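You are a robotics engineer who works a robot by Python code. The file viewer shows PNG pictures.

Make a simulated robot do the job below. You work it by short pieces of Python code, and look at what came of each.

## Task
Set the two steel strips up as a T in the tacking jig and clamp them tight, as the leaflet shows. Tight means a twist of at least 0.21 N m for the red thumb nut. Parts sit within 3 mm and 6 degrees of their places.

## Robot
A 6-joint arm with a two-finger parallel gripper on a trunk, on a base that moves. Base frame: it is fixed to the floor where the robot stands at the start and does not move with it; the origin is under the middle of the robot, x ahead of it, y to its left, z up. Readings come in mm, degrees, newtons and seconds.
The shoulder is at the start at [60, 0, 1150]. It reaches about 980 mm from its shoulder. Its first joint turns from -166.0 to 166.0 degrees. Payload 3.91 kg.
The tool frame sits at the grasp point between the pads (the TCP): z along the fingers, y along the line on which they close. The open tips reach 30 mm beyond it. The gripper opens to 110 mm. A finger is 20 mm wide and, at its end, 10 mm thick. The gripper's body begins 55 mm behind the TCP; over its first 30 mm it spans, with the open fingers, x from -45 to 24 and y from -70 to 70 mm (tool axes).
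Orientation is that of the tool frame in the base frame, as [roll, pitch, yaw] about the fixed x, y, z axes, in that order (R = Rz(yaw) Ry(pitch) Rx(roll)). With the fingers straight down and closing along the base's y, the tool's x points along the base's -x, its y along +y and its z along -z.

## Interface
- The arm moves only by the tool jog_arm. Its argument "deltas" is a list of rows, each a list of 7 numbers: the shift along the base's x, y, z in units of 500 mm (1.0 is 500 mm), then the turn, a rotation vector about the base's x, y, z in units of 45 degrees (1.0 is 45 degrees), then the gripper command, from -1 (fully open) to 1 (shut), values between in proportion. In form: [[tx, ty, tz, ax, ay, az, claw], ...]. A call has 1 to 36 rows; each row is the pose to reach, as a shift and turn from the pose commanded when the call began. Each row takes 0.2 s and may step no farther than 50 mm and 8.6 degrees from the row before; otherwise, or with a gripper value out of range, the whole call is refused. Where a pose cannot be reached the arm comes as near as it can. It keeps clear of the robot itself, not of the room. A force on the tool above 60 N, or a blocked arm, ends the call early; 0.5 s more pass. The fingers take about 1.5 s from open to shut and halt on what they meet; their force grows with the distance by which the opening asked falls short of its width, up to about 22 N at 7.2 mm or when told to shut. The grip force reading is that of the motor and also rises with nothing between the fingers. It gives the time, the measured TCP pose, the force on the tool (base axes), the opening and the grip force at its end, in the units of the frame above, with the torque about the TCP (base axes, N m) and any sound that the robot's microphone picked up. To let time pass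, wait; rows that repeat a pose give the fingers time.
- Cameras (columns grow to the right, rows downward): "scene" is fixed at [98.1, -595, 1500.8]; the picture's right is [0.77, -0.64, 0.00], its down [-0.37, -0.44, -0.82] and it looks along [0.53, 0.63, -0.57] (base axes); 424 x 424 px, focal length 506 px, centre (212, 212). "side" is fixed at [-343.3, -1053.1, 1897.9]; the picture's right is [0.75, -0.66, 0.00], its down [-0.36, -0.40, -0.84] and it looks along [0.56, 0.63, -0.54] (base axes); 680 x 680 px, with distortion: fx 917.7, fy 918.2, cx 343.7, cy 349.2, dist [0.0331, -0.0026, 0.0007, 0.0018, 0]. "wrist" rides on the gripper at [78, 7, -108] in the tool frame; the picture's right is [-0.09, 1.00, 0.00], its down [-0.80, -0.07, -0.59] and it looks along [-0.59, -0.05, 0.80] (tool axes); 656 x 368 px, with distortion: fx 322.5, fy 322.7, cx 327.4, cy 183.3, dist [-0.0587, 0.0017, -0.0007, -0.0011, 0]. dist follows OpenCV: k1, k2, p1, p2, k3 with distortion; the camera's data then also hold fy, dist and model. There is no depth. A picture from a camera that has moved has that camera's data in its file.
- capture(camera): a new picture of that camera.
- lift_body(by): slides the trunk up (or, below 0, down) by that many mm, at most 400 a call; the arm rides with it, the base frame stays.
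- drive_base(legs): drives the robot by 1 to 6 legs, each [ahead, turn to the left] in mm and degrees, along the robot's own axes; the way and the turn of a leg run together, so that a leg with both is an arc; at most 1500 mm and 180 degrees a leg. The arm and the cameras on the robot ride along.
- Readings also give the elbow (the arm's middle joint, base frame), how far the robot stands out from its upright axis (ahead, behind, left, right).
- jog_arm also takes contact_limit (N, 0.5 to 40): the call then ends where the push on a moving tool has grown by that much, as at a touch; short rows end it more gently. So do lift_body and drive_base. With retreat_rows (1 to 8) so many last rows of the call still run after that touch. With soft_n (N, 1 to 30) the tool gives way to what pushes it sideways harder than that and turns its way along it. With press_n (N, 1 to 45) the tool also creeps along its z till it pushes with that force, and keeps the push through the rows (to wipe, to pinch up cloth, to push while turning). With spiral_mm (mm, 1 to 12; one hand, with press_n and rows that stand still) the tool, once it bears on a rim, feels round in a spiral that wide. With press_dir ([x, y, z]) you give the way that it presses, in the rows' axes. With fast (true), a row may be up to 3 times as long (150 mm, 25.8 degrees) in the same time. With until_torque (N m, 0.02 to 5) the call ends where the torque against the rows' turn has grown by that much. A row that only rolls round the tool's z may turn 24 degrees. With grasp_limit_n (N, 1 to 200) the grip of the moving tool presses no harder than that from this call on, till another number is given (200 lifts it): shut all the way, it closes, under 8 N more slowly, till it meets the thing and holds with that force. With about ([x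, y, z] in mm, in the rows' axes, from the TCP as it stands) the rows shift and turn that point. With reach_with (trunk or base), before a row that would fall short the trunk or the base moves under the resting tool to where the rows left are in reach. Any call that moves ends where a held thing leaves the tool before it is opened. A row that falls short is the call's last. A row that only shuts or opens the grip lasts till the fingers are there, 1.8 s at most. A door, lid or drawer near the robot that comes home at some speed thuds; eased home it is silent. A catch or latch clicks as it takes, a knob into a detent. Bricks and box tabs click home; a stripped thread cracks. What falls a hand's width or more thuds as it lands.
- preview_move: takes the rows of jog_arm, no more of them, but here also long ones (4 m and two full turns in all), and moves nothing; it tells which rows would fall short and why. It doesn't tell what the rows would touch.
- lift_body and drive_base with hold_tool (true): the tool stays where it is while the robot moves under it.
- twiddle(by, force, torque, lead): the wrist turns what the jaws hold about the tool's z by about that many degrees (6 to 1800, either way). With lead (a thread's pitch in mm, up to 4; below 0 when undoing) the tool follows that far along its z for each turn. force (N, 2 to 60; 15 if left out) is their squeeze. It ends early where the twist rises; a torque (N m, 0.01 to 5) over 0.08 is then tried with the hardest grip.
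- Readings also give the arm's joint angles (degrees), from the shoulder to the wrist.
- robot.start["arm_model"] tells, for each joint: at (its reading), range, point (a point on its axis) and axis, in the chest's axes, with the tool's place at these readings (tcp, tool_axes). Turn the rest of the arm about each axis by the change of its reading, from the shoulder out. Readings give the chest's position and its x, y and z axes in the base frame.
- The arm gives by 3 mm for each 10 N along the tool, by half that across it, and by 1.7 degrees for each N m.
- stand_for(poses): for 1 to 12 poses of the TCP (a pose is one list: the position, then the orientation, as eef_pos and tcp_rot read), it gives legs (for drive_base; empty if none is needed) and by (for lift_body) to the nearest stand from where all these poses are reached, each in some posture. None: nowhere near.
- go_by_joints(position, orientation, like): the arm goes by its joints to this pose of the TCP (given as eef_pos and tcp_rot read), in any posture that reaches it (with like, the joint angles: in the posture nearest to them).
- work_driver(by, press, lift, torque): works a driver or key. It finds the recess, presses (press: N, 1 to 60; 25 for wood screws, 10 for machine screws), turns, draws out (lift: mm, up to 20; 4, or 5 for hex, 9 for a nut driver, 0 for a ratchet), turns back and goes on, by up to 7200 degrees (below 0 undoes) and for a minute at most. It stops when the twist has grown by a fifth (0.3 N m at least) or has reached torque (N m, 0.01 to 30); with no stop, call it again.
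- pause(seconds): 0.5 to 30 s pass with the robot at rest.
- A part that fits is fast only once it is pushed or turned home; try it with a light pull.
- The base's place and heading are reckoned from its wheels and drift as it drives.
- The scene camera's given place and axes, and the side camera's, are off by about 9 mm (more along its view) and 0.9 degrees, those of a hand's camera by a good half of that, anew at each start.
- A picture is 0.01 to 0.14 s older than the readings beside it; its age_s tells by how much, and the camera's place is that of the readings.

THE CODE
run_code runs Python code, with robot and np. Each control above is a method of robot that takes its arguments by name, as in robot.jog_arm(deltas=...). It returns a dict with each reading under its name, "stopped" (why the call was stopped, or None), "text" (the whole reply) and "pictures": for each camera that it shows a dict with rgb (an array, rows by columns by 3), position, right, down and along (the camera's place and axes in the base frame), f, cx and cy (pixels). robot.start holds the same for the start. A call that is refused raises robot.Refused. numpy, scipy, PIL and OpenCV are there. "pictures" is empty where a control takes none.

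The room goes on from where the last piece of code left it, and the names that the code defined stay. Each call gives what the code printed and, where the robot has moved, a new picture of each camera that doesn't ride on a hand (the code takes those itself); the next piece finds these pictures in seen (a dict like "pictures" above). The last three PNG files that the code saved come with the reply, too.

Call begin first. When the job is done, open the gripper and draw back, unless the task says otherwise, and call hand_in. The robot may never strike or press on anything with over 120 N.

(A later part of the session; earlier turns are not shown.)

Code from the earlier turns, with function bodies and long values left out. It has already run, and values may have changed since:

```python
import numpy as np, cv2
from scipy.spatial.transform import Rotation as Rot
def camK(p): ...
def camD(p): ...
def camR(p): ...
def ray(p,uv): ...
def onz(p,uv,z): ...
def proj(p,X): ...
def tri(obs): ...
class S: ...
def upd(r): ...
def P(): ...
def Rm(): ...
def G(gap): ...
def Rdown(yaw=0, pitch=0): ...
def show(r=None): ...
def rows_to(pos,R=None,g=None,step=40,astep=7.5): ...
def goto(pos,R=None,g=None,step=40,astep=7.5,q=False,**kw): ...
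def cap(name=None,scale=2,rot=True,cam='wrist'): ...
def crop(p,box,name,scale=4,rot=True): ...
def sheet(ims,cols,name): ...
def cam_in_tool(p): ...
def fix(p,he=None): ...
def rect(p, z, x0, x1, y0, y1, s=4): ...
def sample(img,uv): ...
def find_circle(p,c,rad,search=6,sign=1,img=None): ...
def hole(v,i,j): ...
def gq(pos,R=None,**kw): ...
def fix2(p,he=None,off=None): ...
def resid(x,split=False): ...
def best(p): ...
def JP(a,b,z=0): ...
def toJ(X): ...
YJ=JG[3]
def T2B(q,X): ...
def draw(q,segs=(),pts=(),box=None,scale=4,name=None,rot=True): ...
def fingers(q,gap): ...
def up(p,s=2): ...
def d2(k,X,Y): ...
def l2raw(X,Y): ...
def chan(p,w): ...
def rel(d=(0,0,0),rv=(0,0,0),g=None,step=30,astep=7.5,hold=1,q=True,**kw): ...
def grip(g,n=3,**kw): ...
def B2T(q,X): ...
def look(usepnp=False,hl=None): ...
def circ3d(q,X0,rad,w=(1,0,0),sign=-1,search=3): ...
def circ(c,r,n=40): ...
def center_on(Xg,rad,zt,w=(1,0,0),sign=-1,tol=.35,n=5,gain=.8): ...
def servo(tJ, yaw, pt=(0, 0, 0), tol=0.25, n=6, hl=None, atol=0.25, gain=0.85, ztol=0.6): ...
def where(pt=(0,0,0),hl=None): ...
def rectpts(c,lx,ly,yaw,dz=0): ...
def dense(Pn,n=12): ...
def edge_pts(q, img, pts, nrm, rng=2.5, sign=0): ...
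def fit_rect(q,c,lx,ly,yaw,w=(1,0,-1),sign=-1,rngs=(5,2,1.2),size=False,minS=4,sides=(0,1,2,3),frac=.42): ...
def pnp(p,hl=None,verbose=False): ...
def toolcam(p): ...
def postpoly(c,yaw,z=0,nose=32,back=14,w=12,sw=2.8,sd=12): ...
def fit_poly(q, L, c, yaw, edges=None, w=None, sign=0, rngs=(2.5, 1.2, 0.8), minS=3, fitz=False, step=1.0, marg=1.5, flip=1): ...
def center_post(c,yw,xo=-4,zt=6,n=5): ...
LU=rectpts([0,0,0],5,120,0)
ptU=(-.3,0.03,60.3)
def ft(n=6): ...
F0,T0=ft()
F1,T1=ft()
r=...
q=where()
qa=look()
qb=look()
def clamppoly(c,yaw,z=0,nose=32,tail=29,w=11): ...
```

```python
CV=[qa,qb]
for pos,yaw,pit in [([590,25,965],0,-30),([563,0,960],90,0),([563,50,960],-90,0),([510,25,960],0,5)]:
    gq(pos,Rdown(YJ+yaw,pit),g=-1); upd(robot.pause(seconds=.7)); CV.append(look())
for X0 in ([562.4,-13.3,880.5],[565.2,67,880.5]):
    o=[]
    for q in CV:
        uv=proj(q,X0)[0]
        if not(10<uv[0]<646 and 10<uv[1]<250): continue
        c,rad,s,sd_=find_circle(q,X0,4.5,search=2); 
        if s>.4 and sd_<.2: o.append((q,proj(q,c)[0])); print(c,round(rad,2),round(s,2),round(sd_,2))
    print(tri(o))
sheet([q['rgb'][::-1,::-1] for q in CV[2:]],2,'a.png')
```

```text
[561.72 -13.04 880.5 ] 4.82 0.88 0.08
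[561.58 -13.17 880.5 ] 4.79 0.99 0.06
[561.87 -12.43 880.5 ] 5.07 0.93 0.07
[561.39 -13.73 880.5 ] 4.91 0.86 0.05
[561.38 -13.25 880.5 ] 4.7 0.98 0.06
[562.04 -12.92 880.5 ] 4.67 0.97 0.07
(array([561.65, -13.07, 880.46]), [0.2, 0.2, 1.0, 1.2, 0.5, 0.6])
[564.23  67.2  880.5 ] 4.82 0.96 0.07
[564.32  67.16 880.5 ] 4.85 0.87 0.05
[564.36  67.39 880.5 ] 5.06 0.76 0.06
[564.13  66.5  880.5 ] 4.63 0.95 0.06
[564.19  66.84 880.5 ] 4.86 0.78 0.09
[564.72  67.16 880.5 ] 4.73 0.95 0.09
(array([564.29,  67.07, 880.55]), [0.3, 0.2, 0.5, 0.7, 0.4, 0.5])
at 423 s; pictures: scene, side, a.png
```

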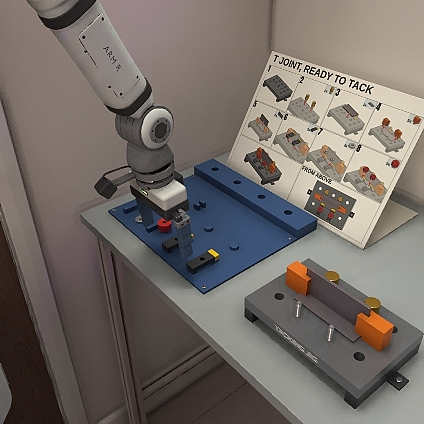

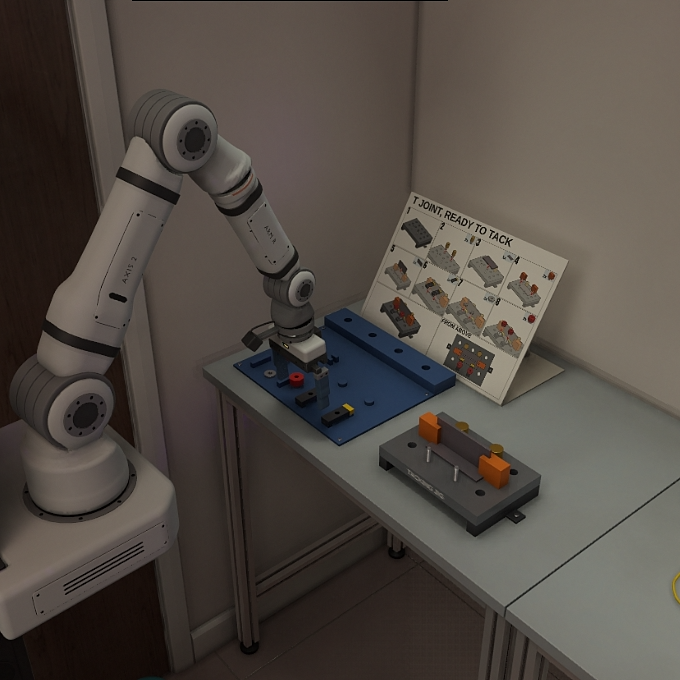

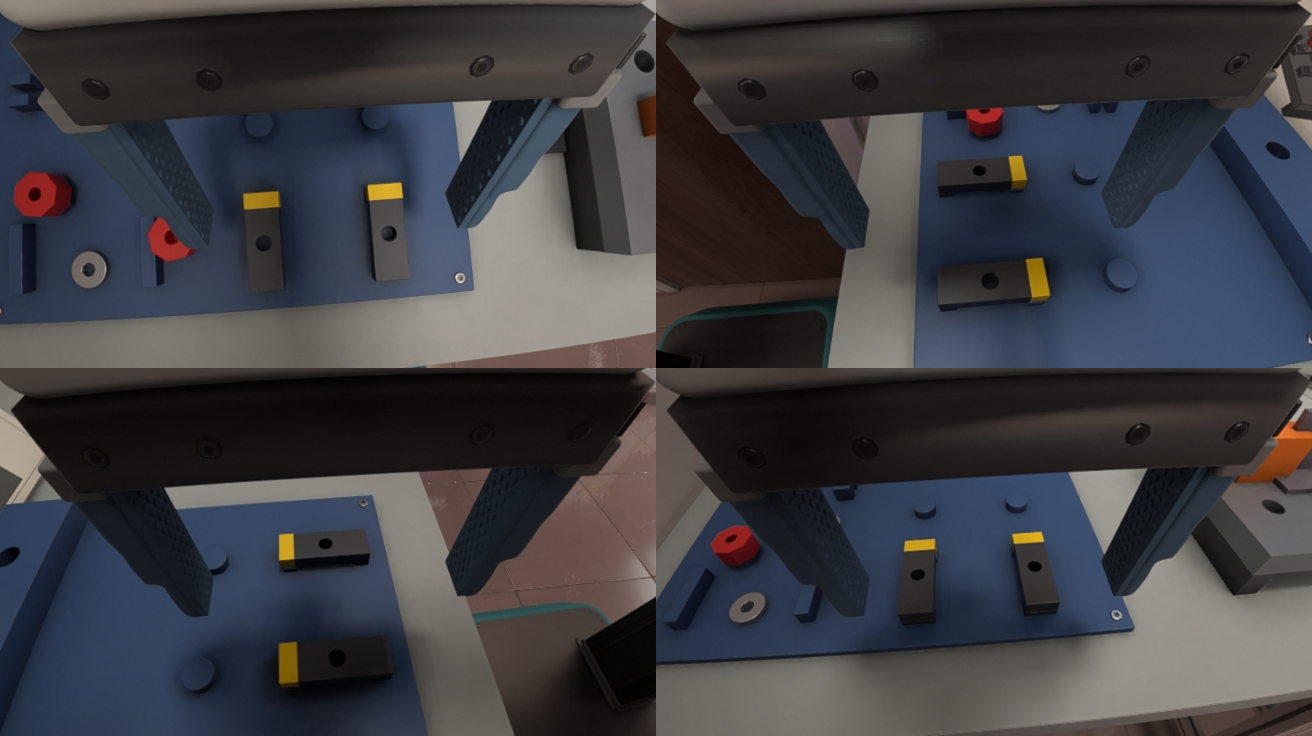

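```python
LC=clamppoly([0,0,0],0,nose=32.2,tail=30,w=11)
def pick_clamp(X0):
    gq([X0[0],X0[1],945],Rdown(YJ),g=G(38)); upd(robot.pause(seconds=1))
    q=look(); c,rad,s,sd_=find_circle(q,X0,4.75,search=3); c2,yw,e=fit_poly(q,LC,c,-2,rngs=(1.5,1,.8)); print(c,rad,s,c2,yw,e)
    assert np.linalg.norm(c-X0)<2 and s>.5
    gq([X0[0],X0[1],901],Rdown(YJ),step=8,contact_limit=4)
    for i in range(5):
        q=look(); c,rad,s,sd_=find_circle(q,X0,4.75,search=2); t=B2T(q,c); print('  ',t,round(rad,2),round(s,2))
        if abs(t[1])<.5 and abs(t[0])<1.5 and abs(t[2]-20)<1.2: break
        rel(q['Rt']@(t-[0,0,20])*.8,hold=2)
    grip(1.0)
    q=look(); z1=B2T(q,X0)[2]; zt=(z1+t[2])/2
    rel([0,0,8],step=2); rel([0,0,30],step=8,q=False)
    q=look(); tc=toolcam(q); cT,rad,s,sd_=find_circle(tc,[t[0],0,zt],4.75,search=2,sign=1)
    c2,yw,e=fit_poly(tc,LC,cT,180,rngs=(1.5,1,.8),fitz=True); print('z',z1,t[2],'hole',cT,rad,s,sd_,'poly',c2,yw,e)
    draw(tc,[clamppoly(cT,yw,nose=32.2,tail=30),circ(cT,4.75)],box=(220,20,440,240),scale=4,name='a.png')
    return cT,yw
cC,yC=pick_clamp(np.array([561.7,-13.1,880.7]))
```

```text
[561.61 -12.14 880.7 ] 4.8259227878898265 0.9178268149419434 [561.66 -12.09 880.7 ] -1.9161329003714 {0: 0.06, 1: 0.07, 2: 0.06, 3: 0.06}
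   [-0.41  1.39 20.13] 4.79 0.88
   [ 0.18  0.47 21.35] 4.86 0.87
   [ 0.22 -0.94 19.82] 4.78 0.9
   [-0.07 -0.16 19.28] 4.84 0.87
t 432.0 pos [561.5, -12.9, 899.9] rot [179.8, 0.2, 178.2] F [-0.1, 0.7, 0.5] T [-0.03, -0.01, -0.01] gap 21.7 gf 22.2 stop None
    ['mean force: [0.0, -0.21, 0.55]']
t 434.7 pos [560.6, -14.2, 938.7] rot [179.9, 0.2, 178.2] F [0.0, 0.6, -0.6] T [0.05, -0.02, 0.01] gap 21.7 gf 22.1 stop None
    ["joints allow a turn about the tool's z of: [170.0, -170.0]"]
z 19.071685712225495 19.28365507557272 hole [-0.36 -0.09 19.18] 4.43135124658066 0.2905006744393752 0.49760088940257247 poly [-1.35 -0.03 20.92] 180.02494005600357 {0: -0.16, 1: 0.16, 2: -0.13, 3: 0.14}
at 435 s; pictures: scene, side, a.png
```

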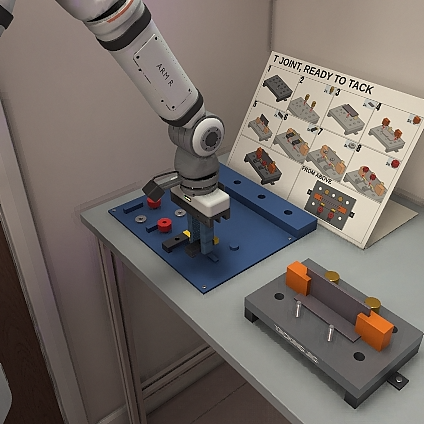

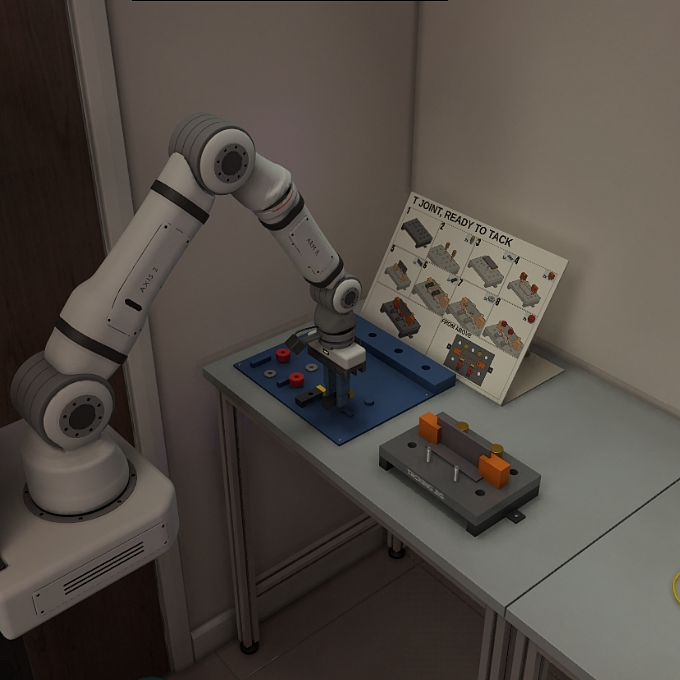

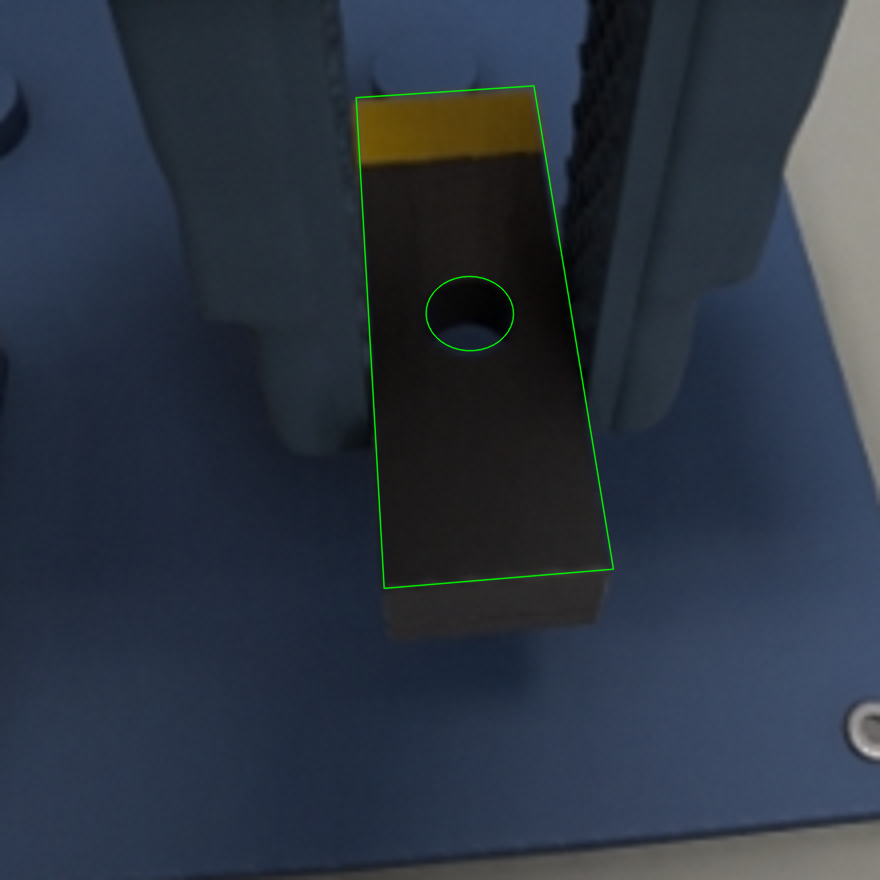

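```python
ptC=(-.1,-.03,19.2)
rel([0,0,85],step=25)
gq(JP(-50,-32,118),Rdown(YJ),step=35)
gq(JP(-49,-32,68),Rdown(YJ),step=8,contact_limit=4)
q=servo((-48,-32,42),0,pt=ptC,tol=.35,atol=.35,gain=.75); print(q.get('used'))
draw(q,[circ(JP(-48,-32,28),3),circ(JP(-48,32,28),3)],box=(100,0,560,260),scale=3,name='a.png');
```

```text
at [-49.56 -34.06  50.17] rot err [ 0.01 -0.08  0.02] n 3
  at [-47.94 -32.21  42.22] rot err [ 0.04 -0.09  0.05] n 3
[[-40.   -80.     0.  ]
 [-40.    80.     0.  ]
 [-48.    32.    28.05]]
at 442 s; pictures: scene, side, a.png
```

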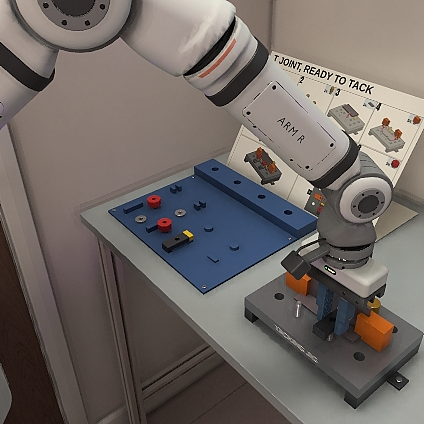

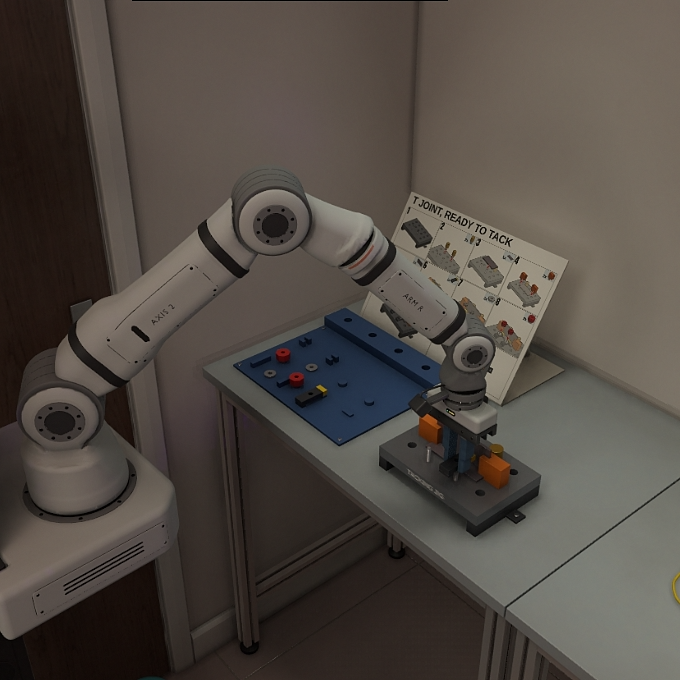

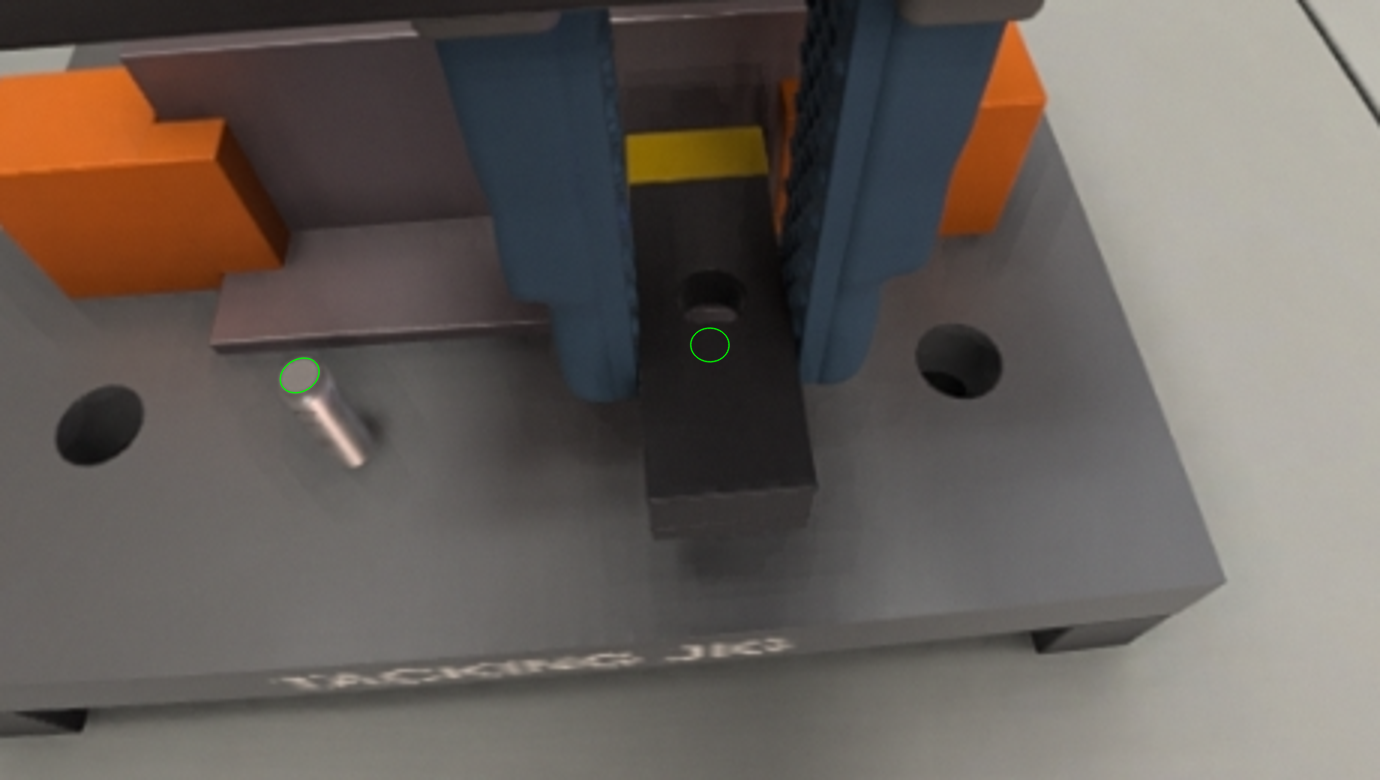

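```python
r=rel([0,0,-15],step=1,contact_limit=3,q=False); q=where(ptC)
if not r['stopped']:
    r=rel([0,0,-15],step=.8,contact_limit=3.5,q=False); q=where(ptC)
draw(q,[circ(JP(-48,-32,28),3),circ(JP(-48,32,28),3)],box=(100,0,560,260),scale=3,name='a.png');
```

```text
t 445.6 pos [564.4, -303.9, 950.9] rot [-179.9, -0.1, 178.1] F [-0.7, -1.2, -2.0] T [0.01, 0.0, -0.01] gap 21.7 gf 22.3 stop None
    ["joints allow a turn about the tool's z of: [200.0, -140.0]"]
  J [-47.9  -31.13  27.19] n 4 rot [0.03 0.1  0.03]
t 449.9 pos [564.6, -304.6, 938.9] rot [-179.9, 0.0, 178.1] F [-1.5, -0.5, 1.3] T [-0.01, -0.03, -0.03] gap 21.7 gf 22.1 stop stopped in row 19: the force on the tool changed by as much as was asked; the commanded pose now lies on the row's line, as far along as the tool got
    ["joints allow a turn about the tool's z of: [200.0, -140.0]", "stopped in row 19: the force on the tool changed by as much as was asked; the commanded pose now lies on the row's line, as far along as the tool got"]
  J [-48.21 -31.14  14.86] n 3 rot [0.02 0.03 0.03]
at 450 s; pictures: scene, side, a.png
```

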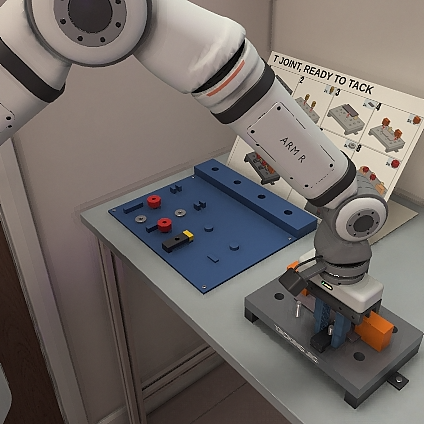

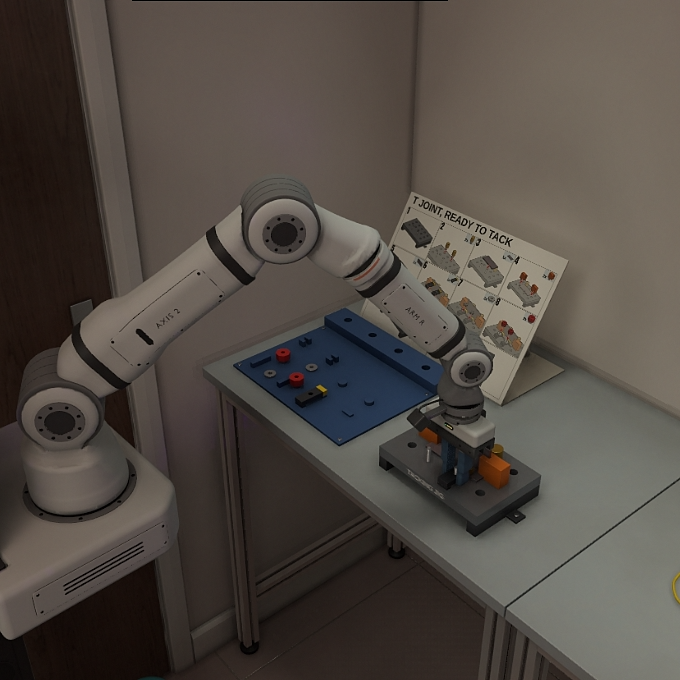

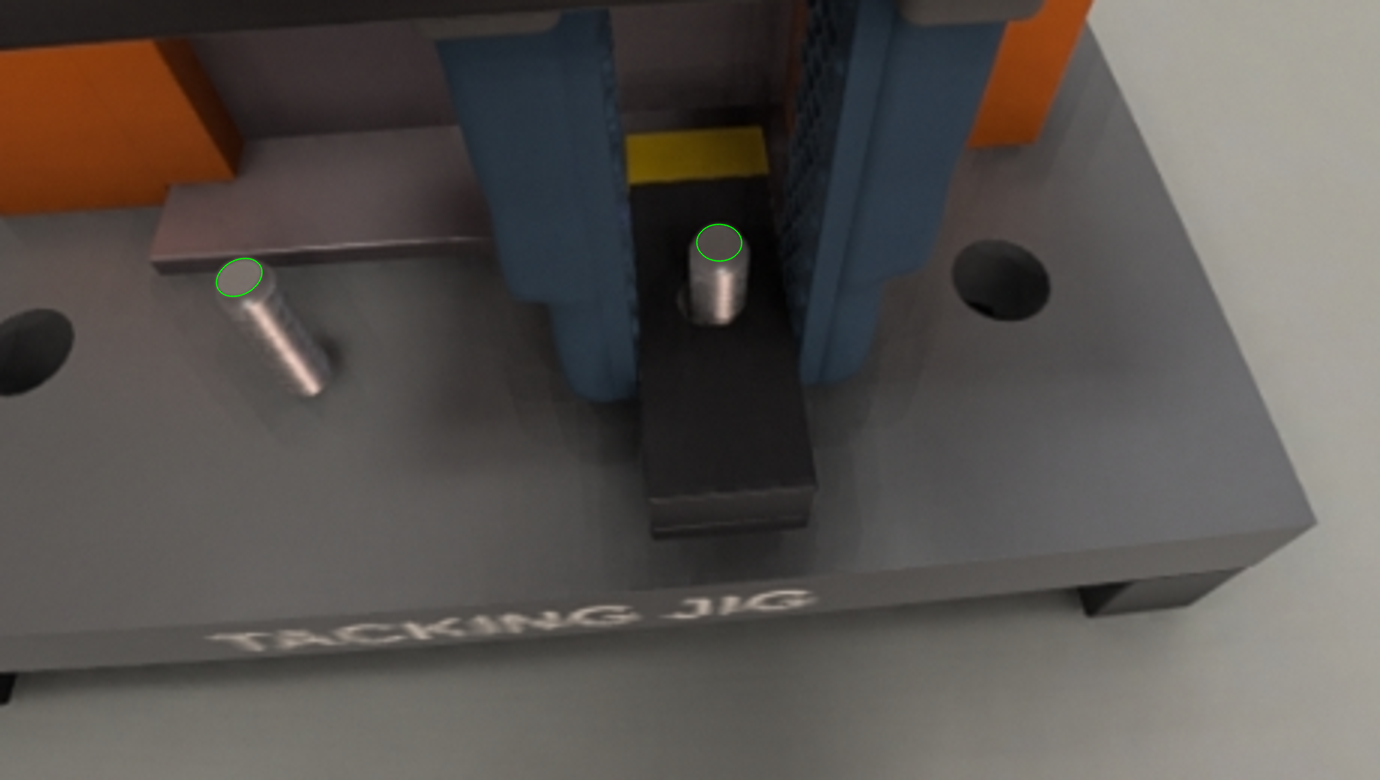

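```python
rel([0.1,-.8,.2],hold=2,q=False); q=where(ptC)
grip(G(38)); rel([0,0,20],step=4,contact_limit=4); rel([0,0,60],step=20)
gq([562,-100,1015],Rdown(YJ))
cC,yC=pick_clamp(np.array([564.3,67.1,880.7]))
```

```text
t 450.6 pos [564.8, -307.1, 938.9] rot [-179.9, 0.0, 178.1] F [0.6, 0.7, 0.3] T [0.03, -0.04, 0.0] gap 21.7 gf 22.1 stop None
    ['mean force: [-0.07, 0.64, 0.94]', "joints allow a turn about the tool's z of: [200.0, -140.0]"]
  J [-47.79 -32.37  14.85] n 3 rot [-0.02  0.02  0.01]
t 452.4 pos [565.2, -307.0, 938.7] rot [-179.7, -0.3, 178.1] F [0.0, 0.0, -0.6] T [0.02, -0.03, 0.02] gap 38.3 gf 0.1 stop None
    ['mean force: [-0.06, -0.29, -0.22]']
[563.92  67.73 880.7 ] 4.816162951772474 0.8958224839550198 [564.02  67.82 880.7 ] -1.874106960310014 {0: 0.06, 1: 0.05, 2: 0.04, 3: 0.03}
   [-0.19  1.02 20.4 ] 4.87 0.87
   [-0.53  0.31 19.5 ] 4.82 0.88
t 465.1 pos [564.4, 68.0, 900.5] rot [180.0, -0.1, 178.1] F [0.4, -0.5, 0.2] T [-0.05, 0.03, -0.04] gap 21.4 gf 22.4 stop None
    ['mean force: [0.24, -0.12, 0.45]']
t 467.8 pos [563.6, 66.8, 939.4] rot [180.0, 0.0, 178.1] F [0.2, -0.6, -0.1] T [0.02, 0.0, -0.02] gap 21.4 gf 22.2 stop None
    ["joints allow a turn about the tool's z of: [160.0, -180.0]"]
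z 19.28075783401241 19.503405386391194 hole [-1.11 -0.27 19.39] 4.232132037905589 0.33970901949030025 0.4515914244141986 poly [-0.44  0.06 19.48] 180.1487911383347 {0: -0.06, 1: 0.03, 2: -0.08, 3: 0.07}
at 468 s; pictures: scene, side, a.png
```

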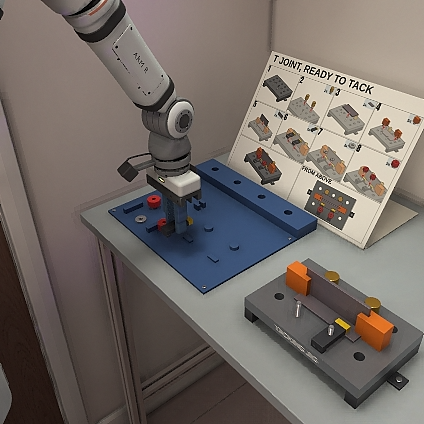

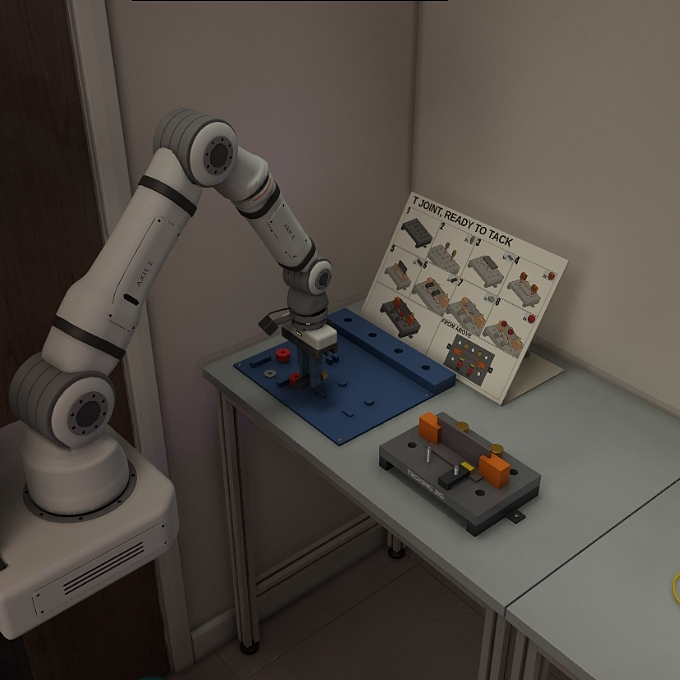

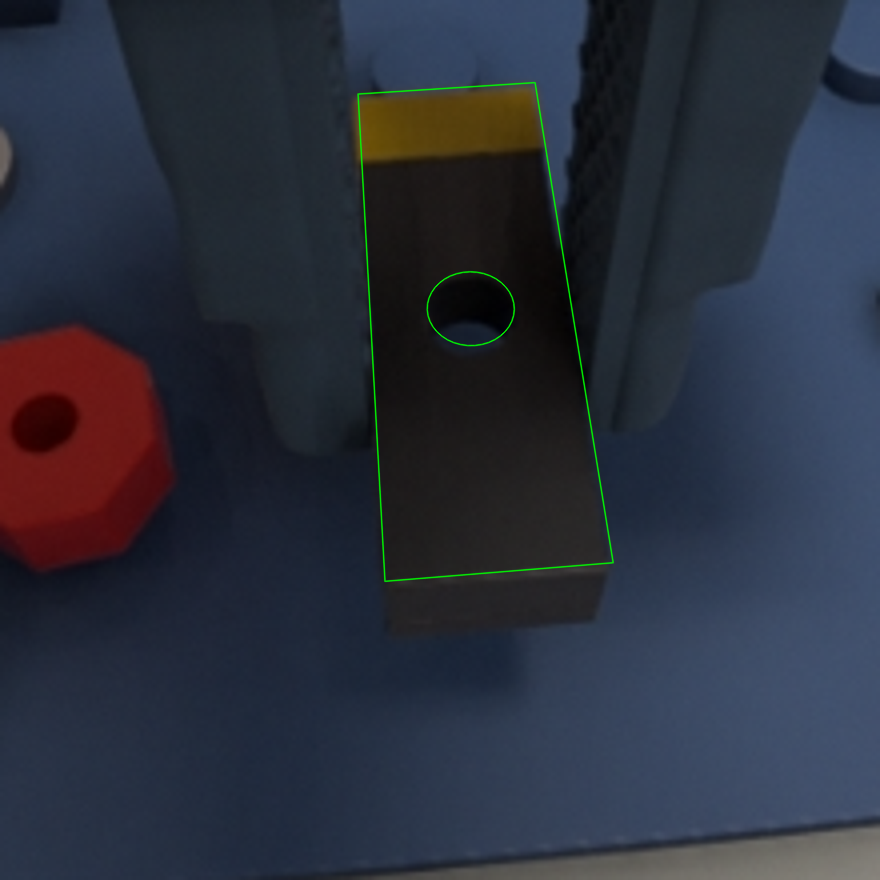

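```python
ptC=(-.5,0.03,19.4)
rel([0,0,85],step=25)
gq(JP(-50,32,118),Rdown(YJ),step=35)
gq(JP(-49,32,68),Rdown(YJ),step=8,contact_limit=4)
q=servo((-48,32,42),0,pt=ptC,tol=.35,atol=.35,gain=.75); print(q.get('used'))
r=rel([0,0,-15],step=1,contact_limit=3,q=False); q=where(ptC)
if not r['stopped']:
    r=rel([0,0,-15],step=.8,contact_limit=3.5,q=False); q=where(ptC)
draw(q,[circ(JP(-48,-32,28),3),circ(JP(-48,32,28),3)],box=(100,0,560,260),scale=3,name='a.png');
```

```text
at [-46.48  32.24  47.2 ] rot err [-0.19 -0.02  0.01] n 2
  at [-48.17  32.04  41.15] rot err [-0.21 -0.06  0.01] n 3
  at [-47.93  31.98  42.76] rot err [-0.15  0.    0.01] n 2
  at [-47.72  31.9   42.05] rot err [-0.2  -0.08  0.  ] n 3
[[-40.   -80.     0.  ]
 [-40.    80.     0.  ]
 [-48.   -32.    28.05]]
t 480.3 pos [566.4, -241.3, 951.7] rot [179.8, -0.1, 178.1] F [0.6, 0.9, -2.1] T [-0.02, -0.02, -0.01] gap 21.4 gf 21.8 stop None
    ["joints allow a turn about the tool's z of: [190.0, -150.0]"]
  J [-47.47  32.16  26.58] n 4 rot [-0.18  0.08  0.03]
t 484.6 pos [565.7, -241.5, 939.2] rot [179.8, 0.0, 178.1] F [-0.7, -0.3, -1.2] T [0.0, -0.03, 0.01] gap 21.4 gf 21.6 stop stopped in row 19: the force on the tool changed by as much as was asked; the commanded pose now lies on the row's line, as far along as the tool got
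    ["joints allow a turn about the tool's z of: [190.0, -150.0]", "stopped in row 19: the force on the tool changed by as much as was asked; the commanded pose now lies on the row's line, as far along as the tool got"]
  J [-48.1   32.31  14.8 ] n 3 rot [-0.21  0.03  0.02]
at 485 s; pictures: scene, side, a.png
```

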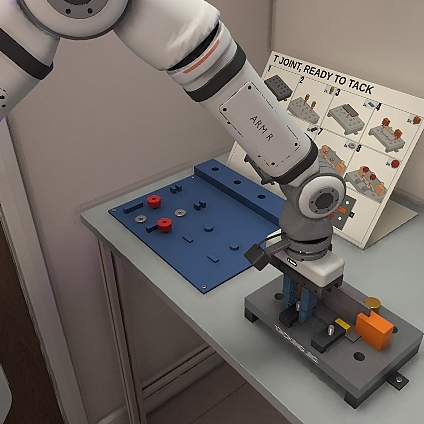

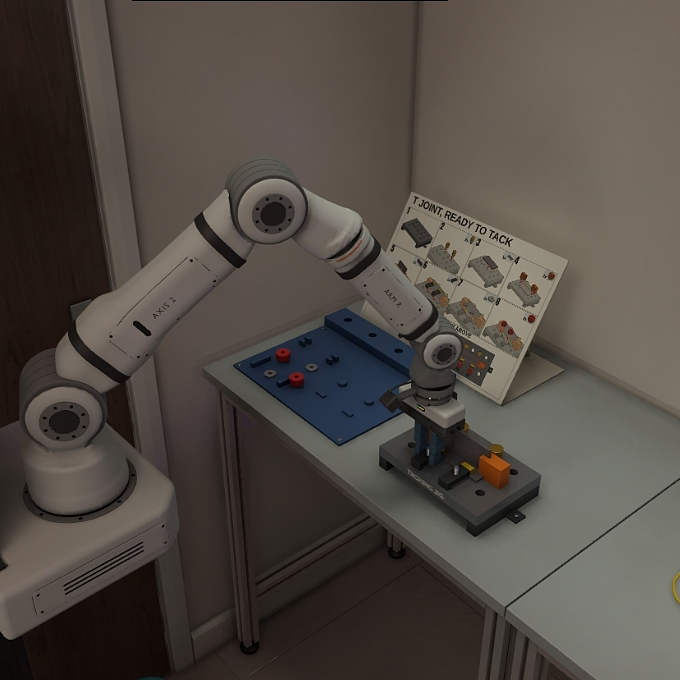

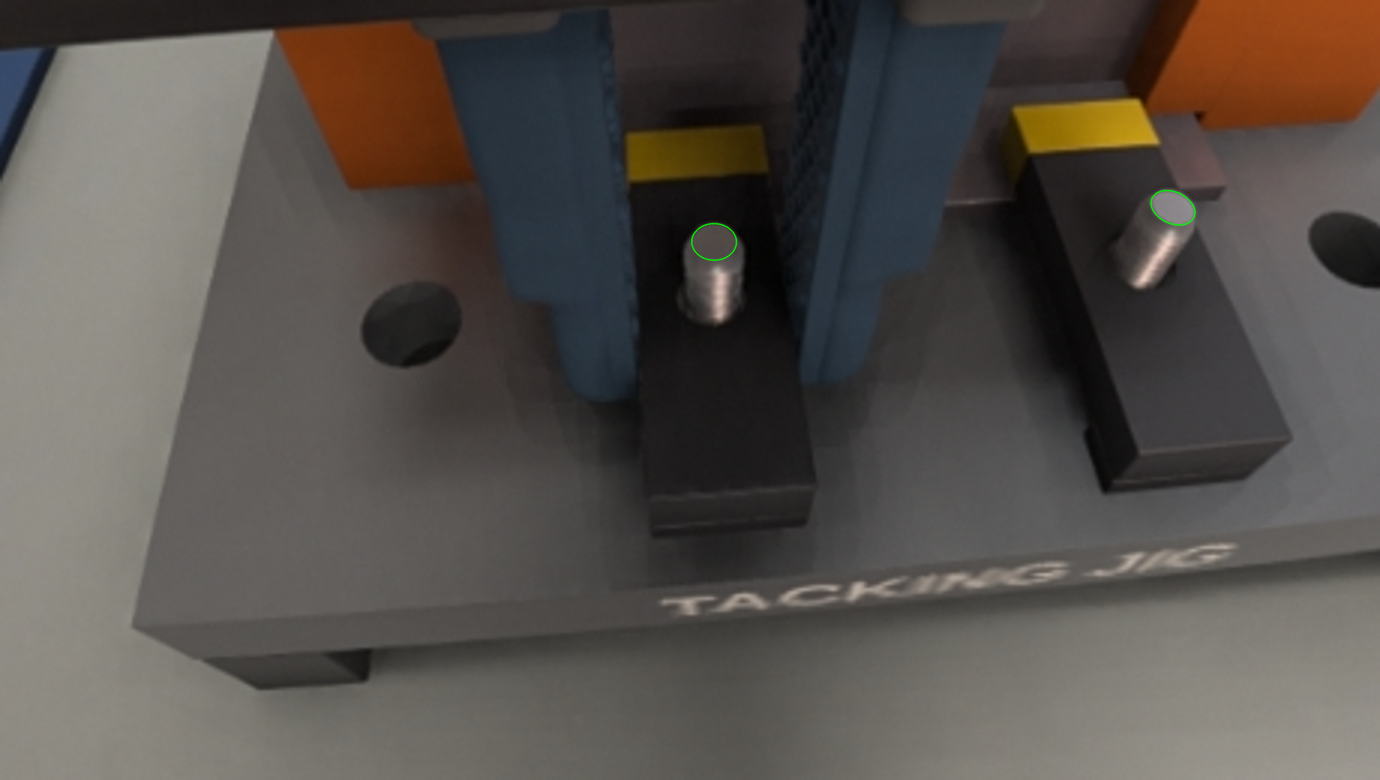

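```python
grip(G(38)); rel([0,0,20],step=4,contact_limit=4); rel([0,0,60],step=20)
gq([570,0,1010],Rdown(YJ),g=-1)
WV=[]
for pos,yaw,pit in [([560,165,965],0,0),([625,165,965],0,-20),([595,160,965],90,0),([590,150,965],50,0),([590,165,975],-45,0)]:
    gq(pos,Rdown(YJ+yaw,pit)); upd(robot.pause(seconds=.5)); WV.append(look())
sheet([up(q)[180:,156:1156] for q in WV[:3]],1,'a.png')
for X0 in ([558.8,187.9,870],[633.6,148.2,870]):
    o=[]
    for q in WV:
        uv=proj(q,X0)[0]
        if not(20<uv[0]<636 and 20<uv[1]<240): continue
        c,rad,s,sd_=find_circle(q,X0,12,search=3,sign=-1,img=chan(q,[1,0,0])); c2,rad2,s2,sd2=find_circle(q,c,4.4,search=1,sign=1,img=chan(q,[1,0,0]))
        print(c,round(rad,2),round(s,2),round(sd_,2),c2,round(rad2,2),round(s2,2),round(sd2,2))
        if s>.6 and sd_<.25: o.append((q,proj(q,c)[0]))
    print(tri(o))
for X0 in ([575.2,122.2,886],[611.1,210.2,886]):
    o=[]
    for q in WV:
        uv=proj(q,X0)[0]
        if not(20<uv[0]<636 and 20<uv[1]<240): continue
        c,rad,s,sd_=find_circle(q,X0,4.2,search=3,sign=1,img=chan(q,[1,0,0]))
        print(c,round(rad,2),round(s,2),round(sd_,2))
        if s>.6 and sd_<.2: o.append((q,proj(q,c)[0]))
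    print(tri(o))
```

```text
t 486.3 pos [565.9, -241.5, 938.9] rot [179.8, -0.1, 178.1] F [-0.4, -0.3, 0.7] T [0.02, 0.0, -0.02] gap 38.1 gf 0.0 stop None
    ['mean force: [0.3, 0.06, -0.2]']
[557.49 186.35 870.  ] 12.05 1.0 0.06 [557.41 186.37 870.  ] 4.37 0.99 0.06
[557.73 187.12 870.  ] 11.9 1.0 0.06 [557.76 187.15 870.  ] 4.5 1.0 0.05
[557.25 186.73 870.  ] 12.14 0.99 0.05 [557.21 186.78 870.  ] 4.34 1.0 0.09
[557.47 186.94 870.  ] 12.13 0.99 0.05 [557.52 186.96 870.  ] 4.39 0.99 0.07
[558.2  186.16 870.  ] 11.95 1.0 0.03 [558.07 186.2  870.  ] 4.48 1.0 0.08
(array([557.61, 186.57, 870.53]), [0.6, 0.9, 0.5, 0.4, 1.2])
[633.93 147.33 870.  ] 12.08 1.0 0.09 [634.02 147.36 870.  ] 4.35 1.0 0.13
[634.35 148.04 870.  ] 11.89 1.0 0.07 [634.29 148.05 870.  ] 4.52 1.0 0.07
[633.78 147.74 870.  ] 12.01 1.0 0.08 [633.83 147.69 870.  ] 4.44 1.0 0.07
[634.19 147.83 870.  ] 12.15 0.99 0.07 [634.28 147.89 870.  ] 4.35 0.98 0.06
[634.7  147.02 870.  ] 12.1 1.0 0.07 [634.68 146.92 870.  ] 4.4 1.0 0.07
(array([633.97, 147.62, 870.53]), [0.6, 0.8, 0.5, 0.1, 0.8])
[574.32 120.91 886.  ] 4.26 1.0 0.06
[573.8  121.67 886.  ] 4.43 1.0 0.05
[573.38 121.84 886.  ] 4.46 1.0 0.04
[574.   121.92 886.  ] 4.42 1.0 0.03
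[574.43 120.25 886.  ] 4.28 1.0 0.04
(array([573.73, 121.61, 887.73]), [0.5, 1.0, 0.6, 0.3, 0.8])
[609.71 208.36 886.  ] 4.25 0.99 0.04
[609.38 209.25 886.  ] 4.35 1.0 0.03
[608.98 209.48 886.  ] 4.24 0.97 0.03
[609.57 209.52 886.  ] 4.24 0.98 0.04
[610.11 207.87 886.  ] 4.39 0.99 0.02
(array([608.99, 208.37, 887.73]), [0.7, 1.0, 0.4, 0.2, 1.1])
at 506 s; pictures: scene, side, a.png
```

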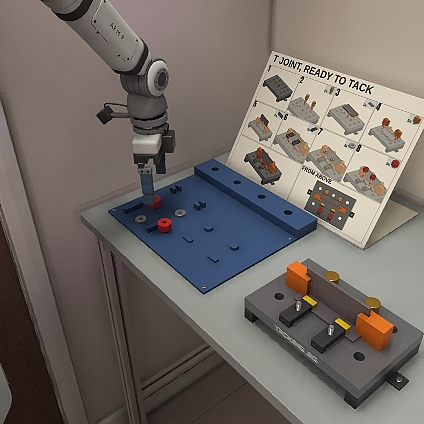

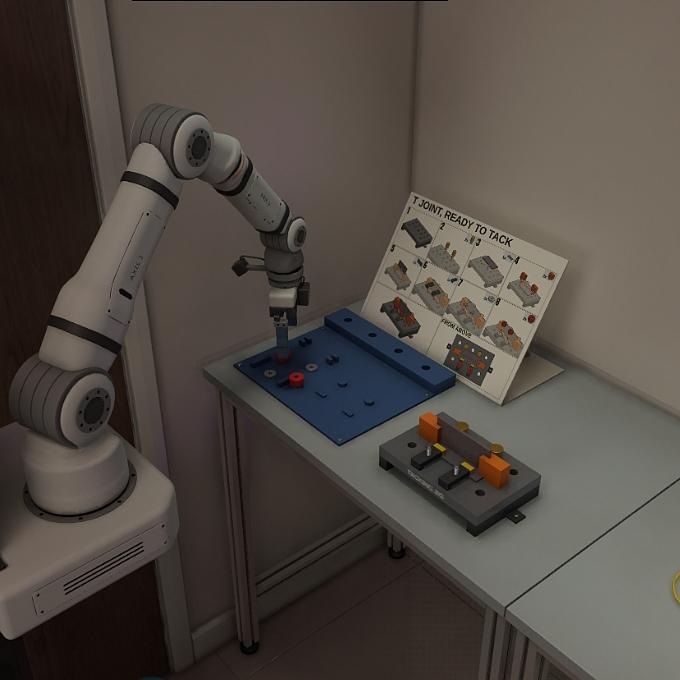

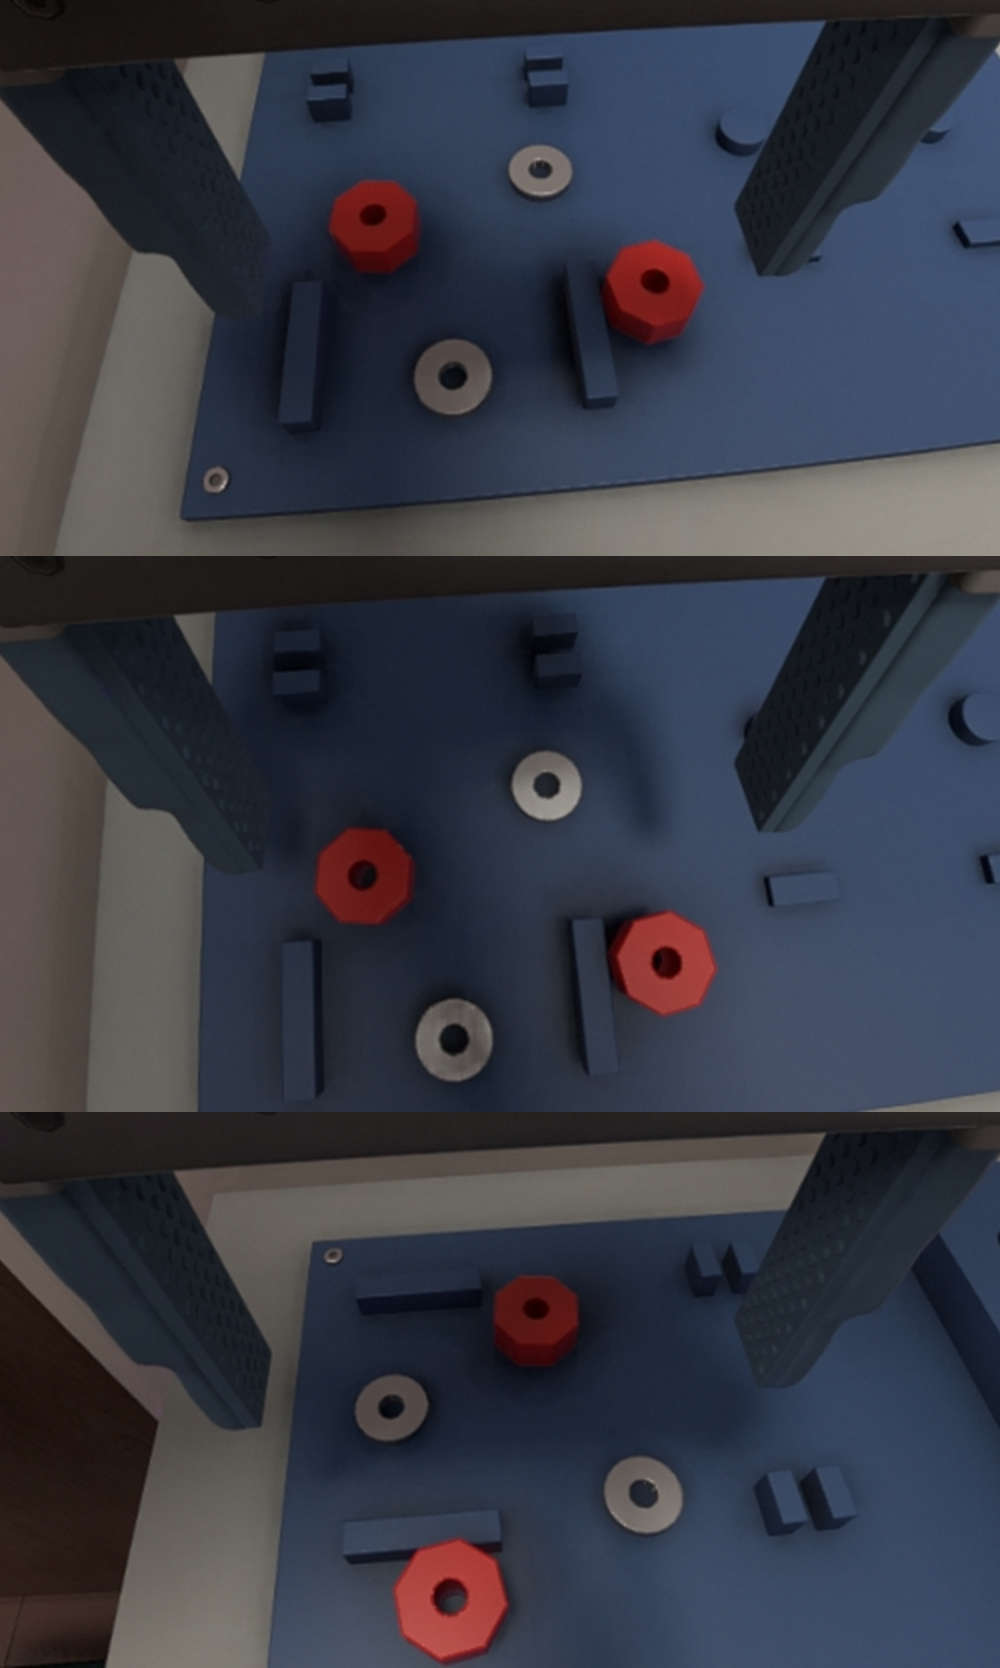

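```python
def pick_washer(X0):
    X0=np.array(X0,float)
    gq([X0[0],X0[1],950],Rdown(YJ),g=G(36)); upd(robot.pause(seconds=1))
    q=look(); c,rad,s,sd_=find_circle(q,X0,12,search=3,sign=-1,img=chan(q,[1,0,0])); print(c,rad,s)
    assert np.linalg.norm(c-X0)<2 and s>.7
    gq([X0[0],X0[1],904],Rdown(YJ),step=8,contact_limit=4)
    for i in range(6):
        q=look(); c,rad,s,sd_=find_circle(q,X0,12,search=2,sign=-1,img=chan(q,[1,0,0])); t=B2T(q,c); print('  ',t,round(rad,2),round(s,2))
        assert s>.6
        if abs(t[1])<.6 and abs(t[0])<.8: break
        rel(q['Rt']@(t-[0,0,33])*.8,hold=2)
    r=rel([0,0,-11],step=.6,contact_limit=2.5,q=False); assert r['stopped']
    rel([0,0,.6],hold=2)
    q=look(); c,rad,s,sd_=find_circle(q,X0,12,search=2,sign=-1,img=chan(q,[1,0,0])); t=B2T(q,c); print('  ',t,round(rad,2),round(s,2),q['T'])
    grip(1.0)
    rel([0,0,6],step=1.5); rel([0,0,30],step=8,q=False)
    q=look(); tc=toolcam(q); X,s,e=circ3d(tc,[t[0],0,t[2]],12); c2,rad2,s2,sd2=find_circle(tc,[t[0],0,25.5],4.4,search=1.5,sign=1,img=chan(q,[1,0,0])); print(X,s,e,'hole',c2,rad2,s2,sd2)
    draw(tc,[circ(X,12),circ(c2,4.4)],box=(260,90,400,220),scale=6,name='a.png')
    return c2
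cW=pick_washer([557.6,186.6,870.5])
```

```text
[556.75 186.1  870.5 ] 12.038833971088952 0.995549564645021
   [ 0.75 -1.05 35.52] 12.13 1.0
   [ 0.03 -0.14 33.83] 12.16 1.0
t 516.5 pos [558.1, 185.0, 897.2] rot [179.8, -0.1, 178.2] F [-0.6, -0.4, 0.8] T [-0.05, -0.01, 0.0] gap 36.1 gf 0.1 stop stopped in row 16: the force on the tool changed by as much as was asked; the commanded pose now lies on the row's line, as far along as the tool got
    ["joints allow a turn about the tool's z of: [150.0, -190.0]", "stopped in row 16: the force on the tool changed by as much as was asked; the commanded pose now lies on the row's line, as far along as the tool got"]
   [ 0.64 -0.14 26.24] 12.1 1.0 [558.74 186.33 896.74]
t 519.0 pos [558.7, 186.1, 896.2] rot [179.7, -0.1, 178.2] F [-0.1, 0.3, -0.4] T [0.06, 0.0, 0.01] gap 22.8 gf 22.1 stop None
    ['mean force: [0.11, -0.13, 0.32]']
t 521.5 pos [558.2, 185.8, 933.9] rot [179.7, -0.1, 178.2] F [0.1, 0.3, 0.2] T [-0.01, -0.02, -0.01] gap 22.8 gf 21.5 stop None
    ["joints allow a turn about the tool's z of: [150.0, -190.0]"]
[ 4.46  0.21 20.62] 0.710204608927285 0.5701014264008435 hole [ 0.99  0.01 25.5 ] 4.431535232443452 0.9749847546562415 0.055545703410754474
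at 522 s; pictures: scene, side, a.png
```

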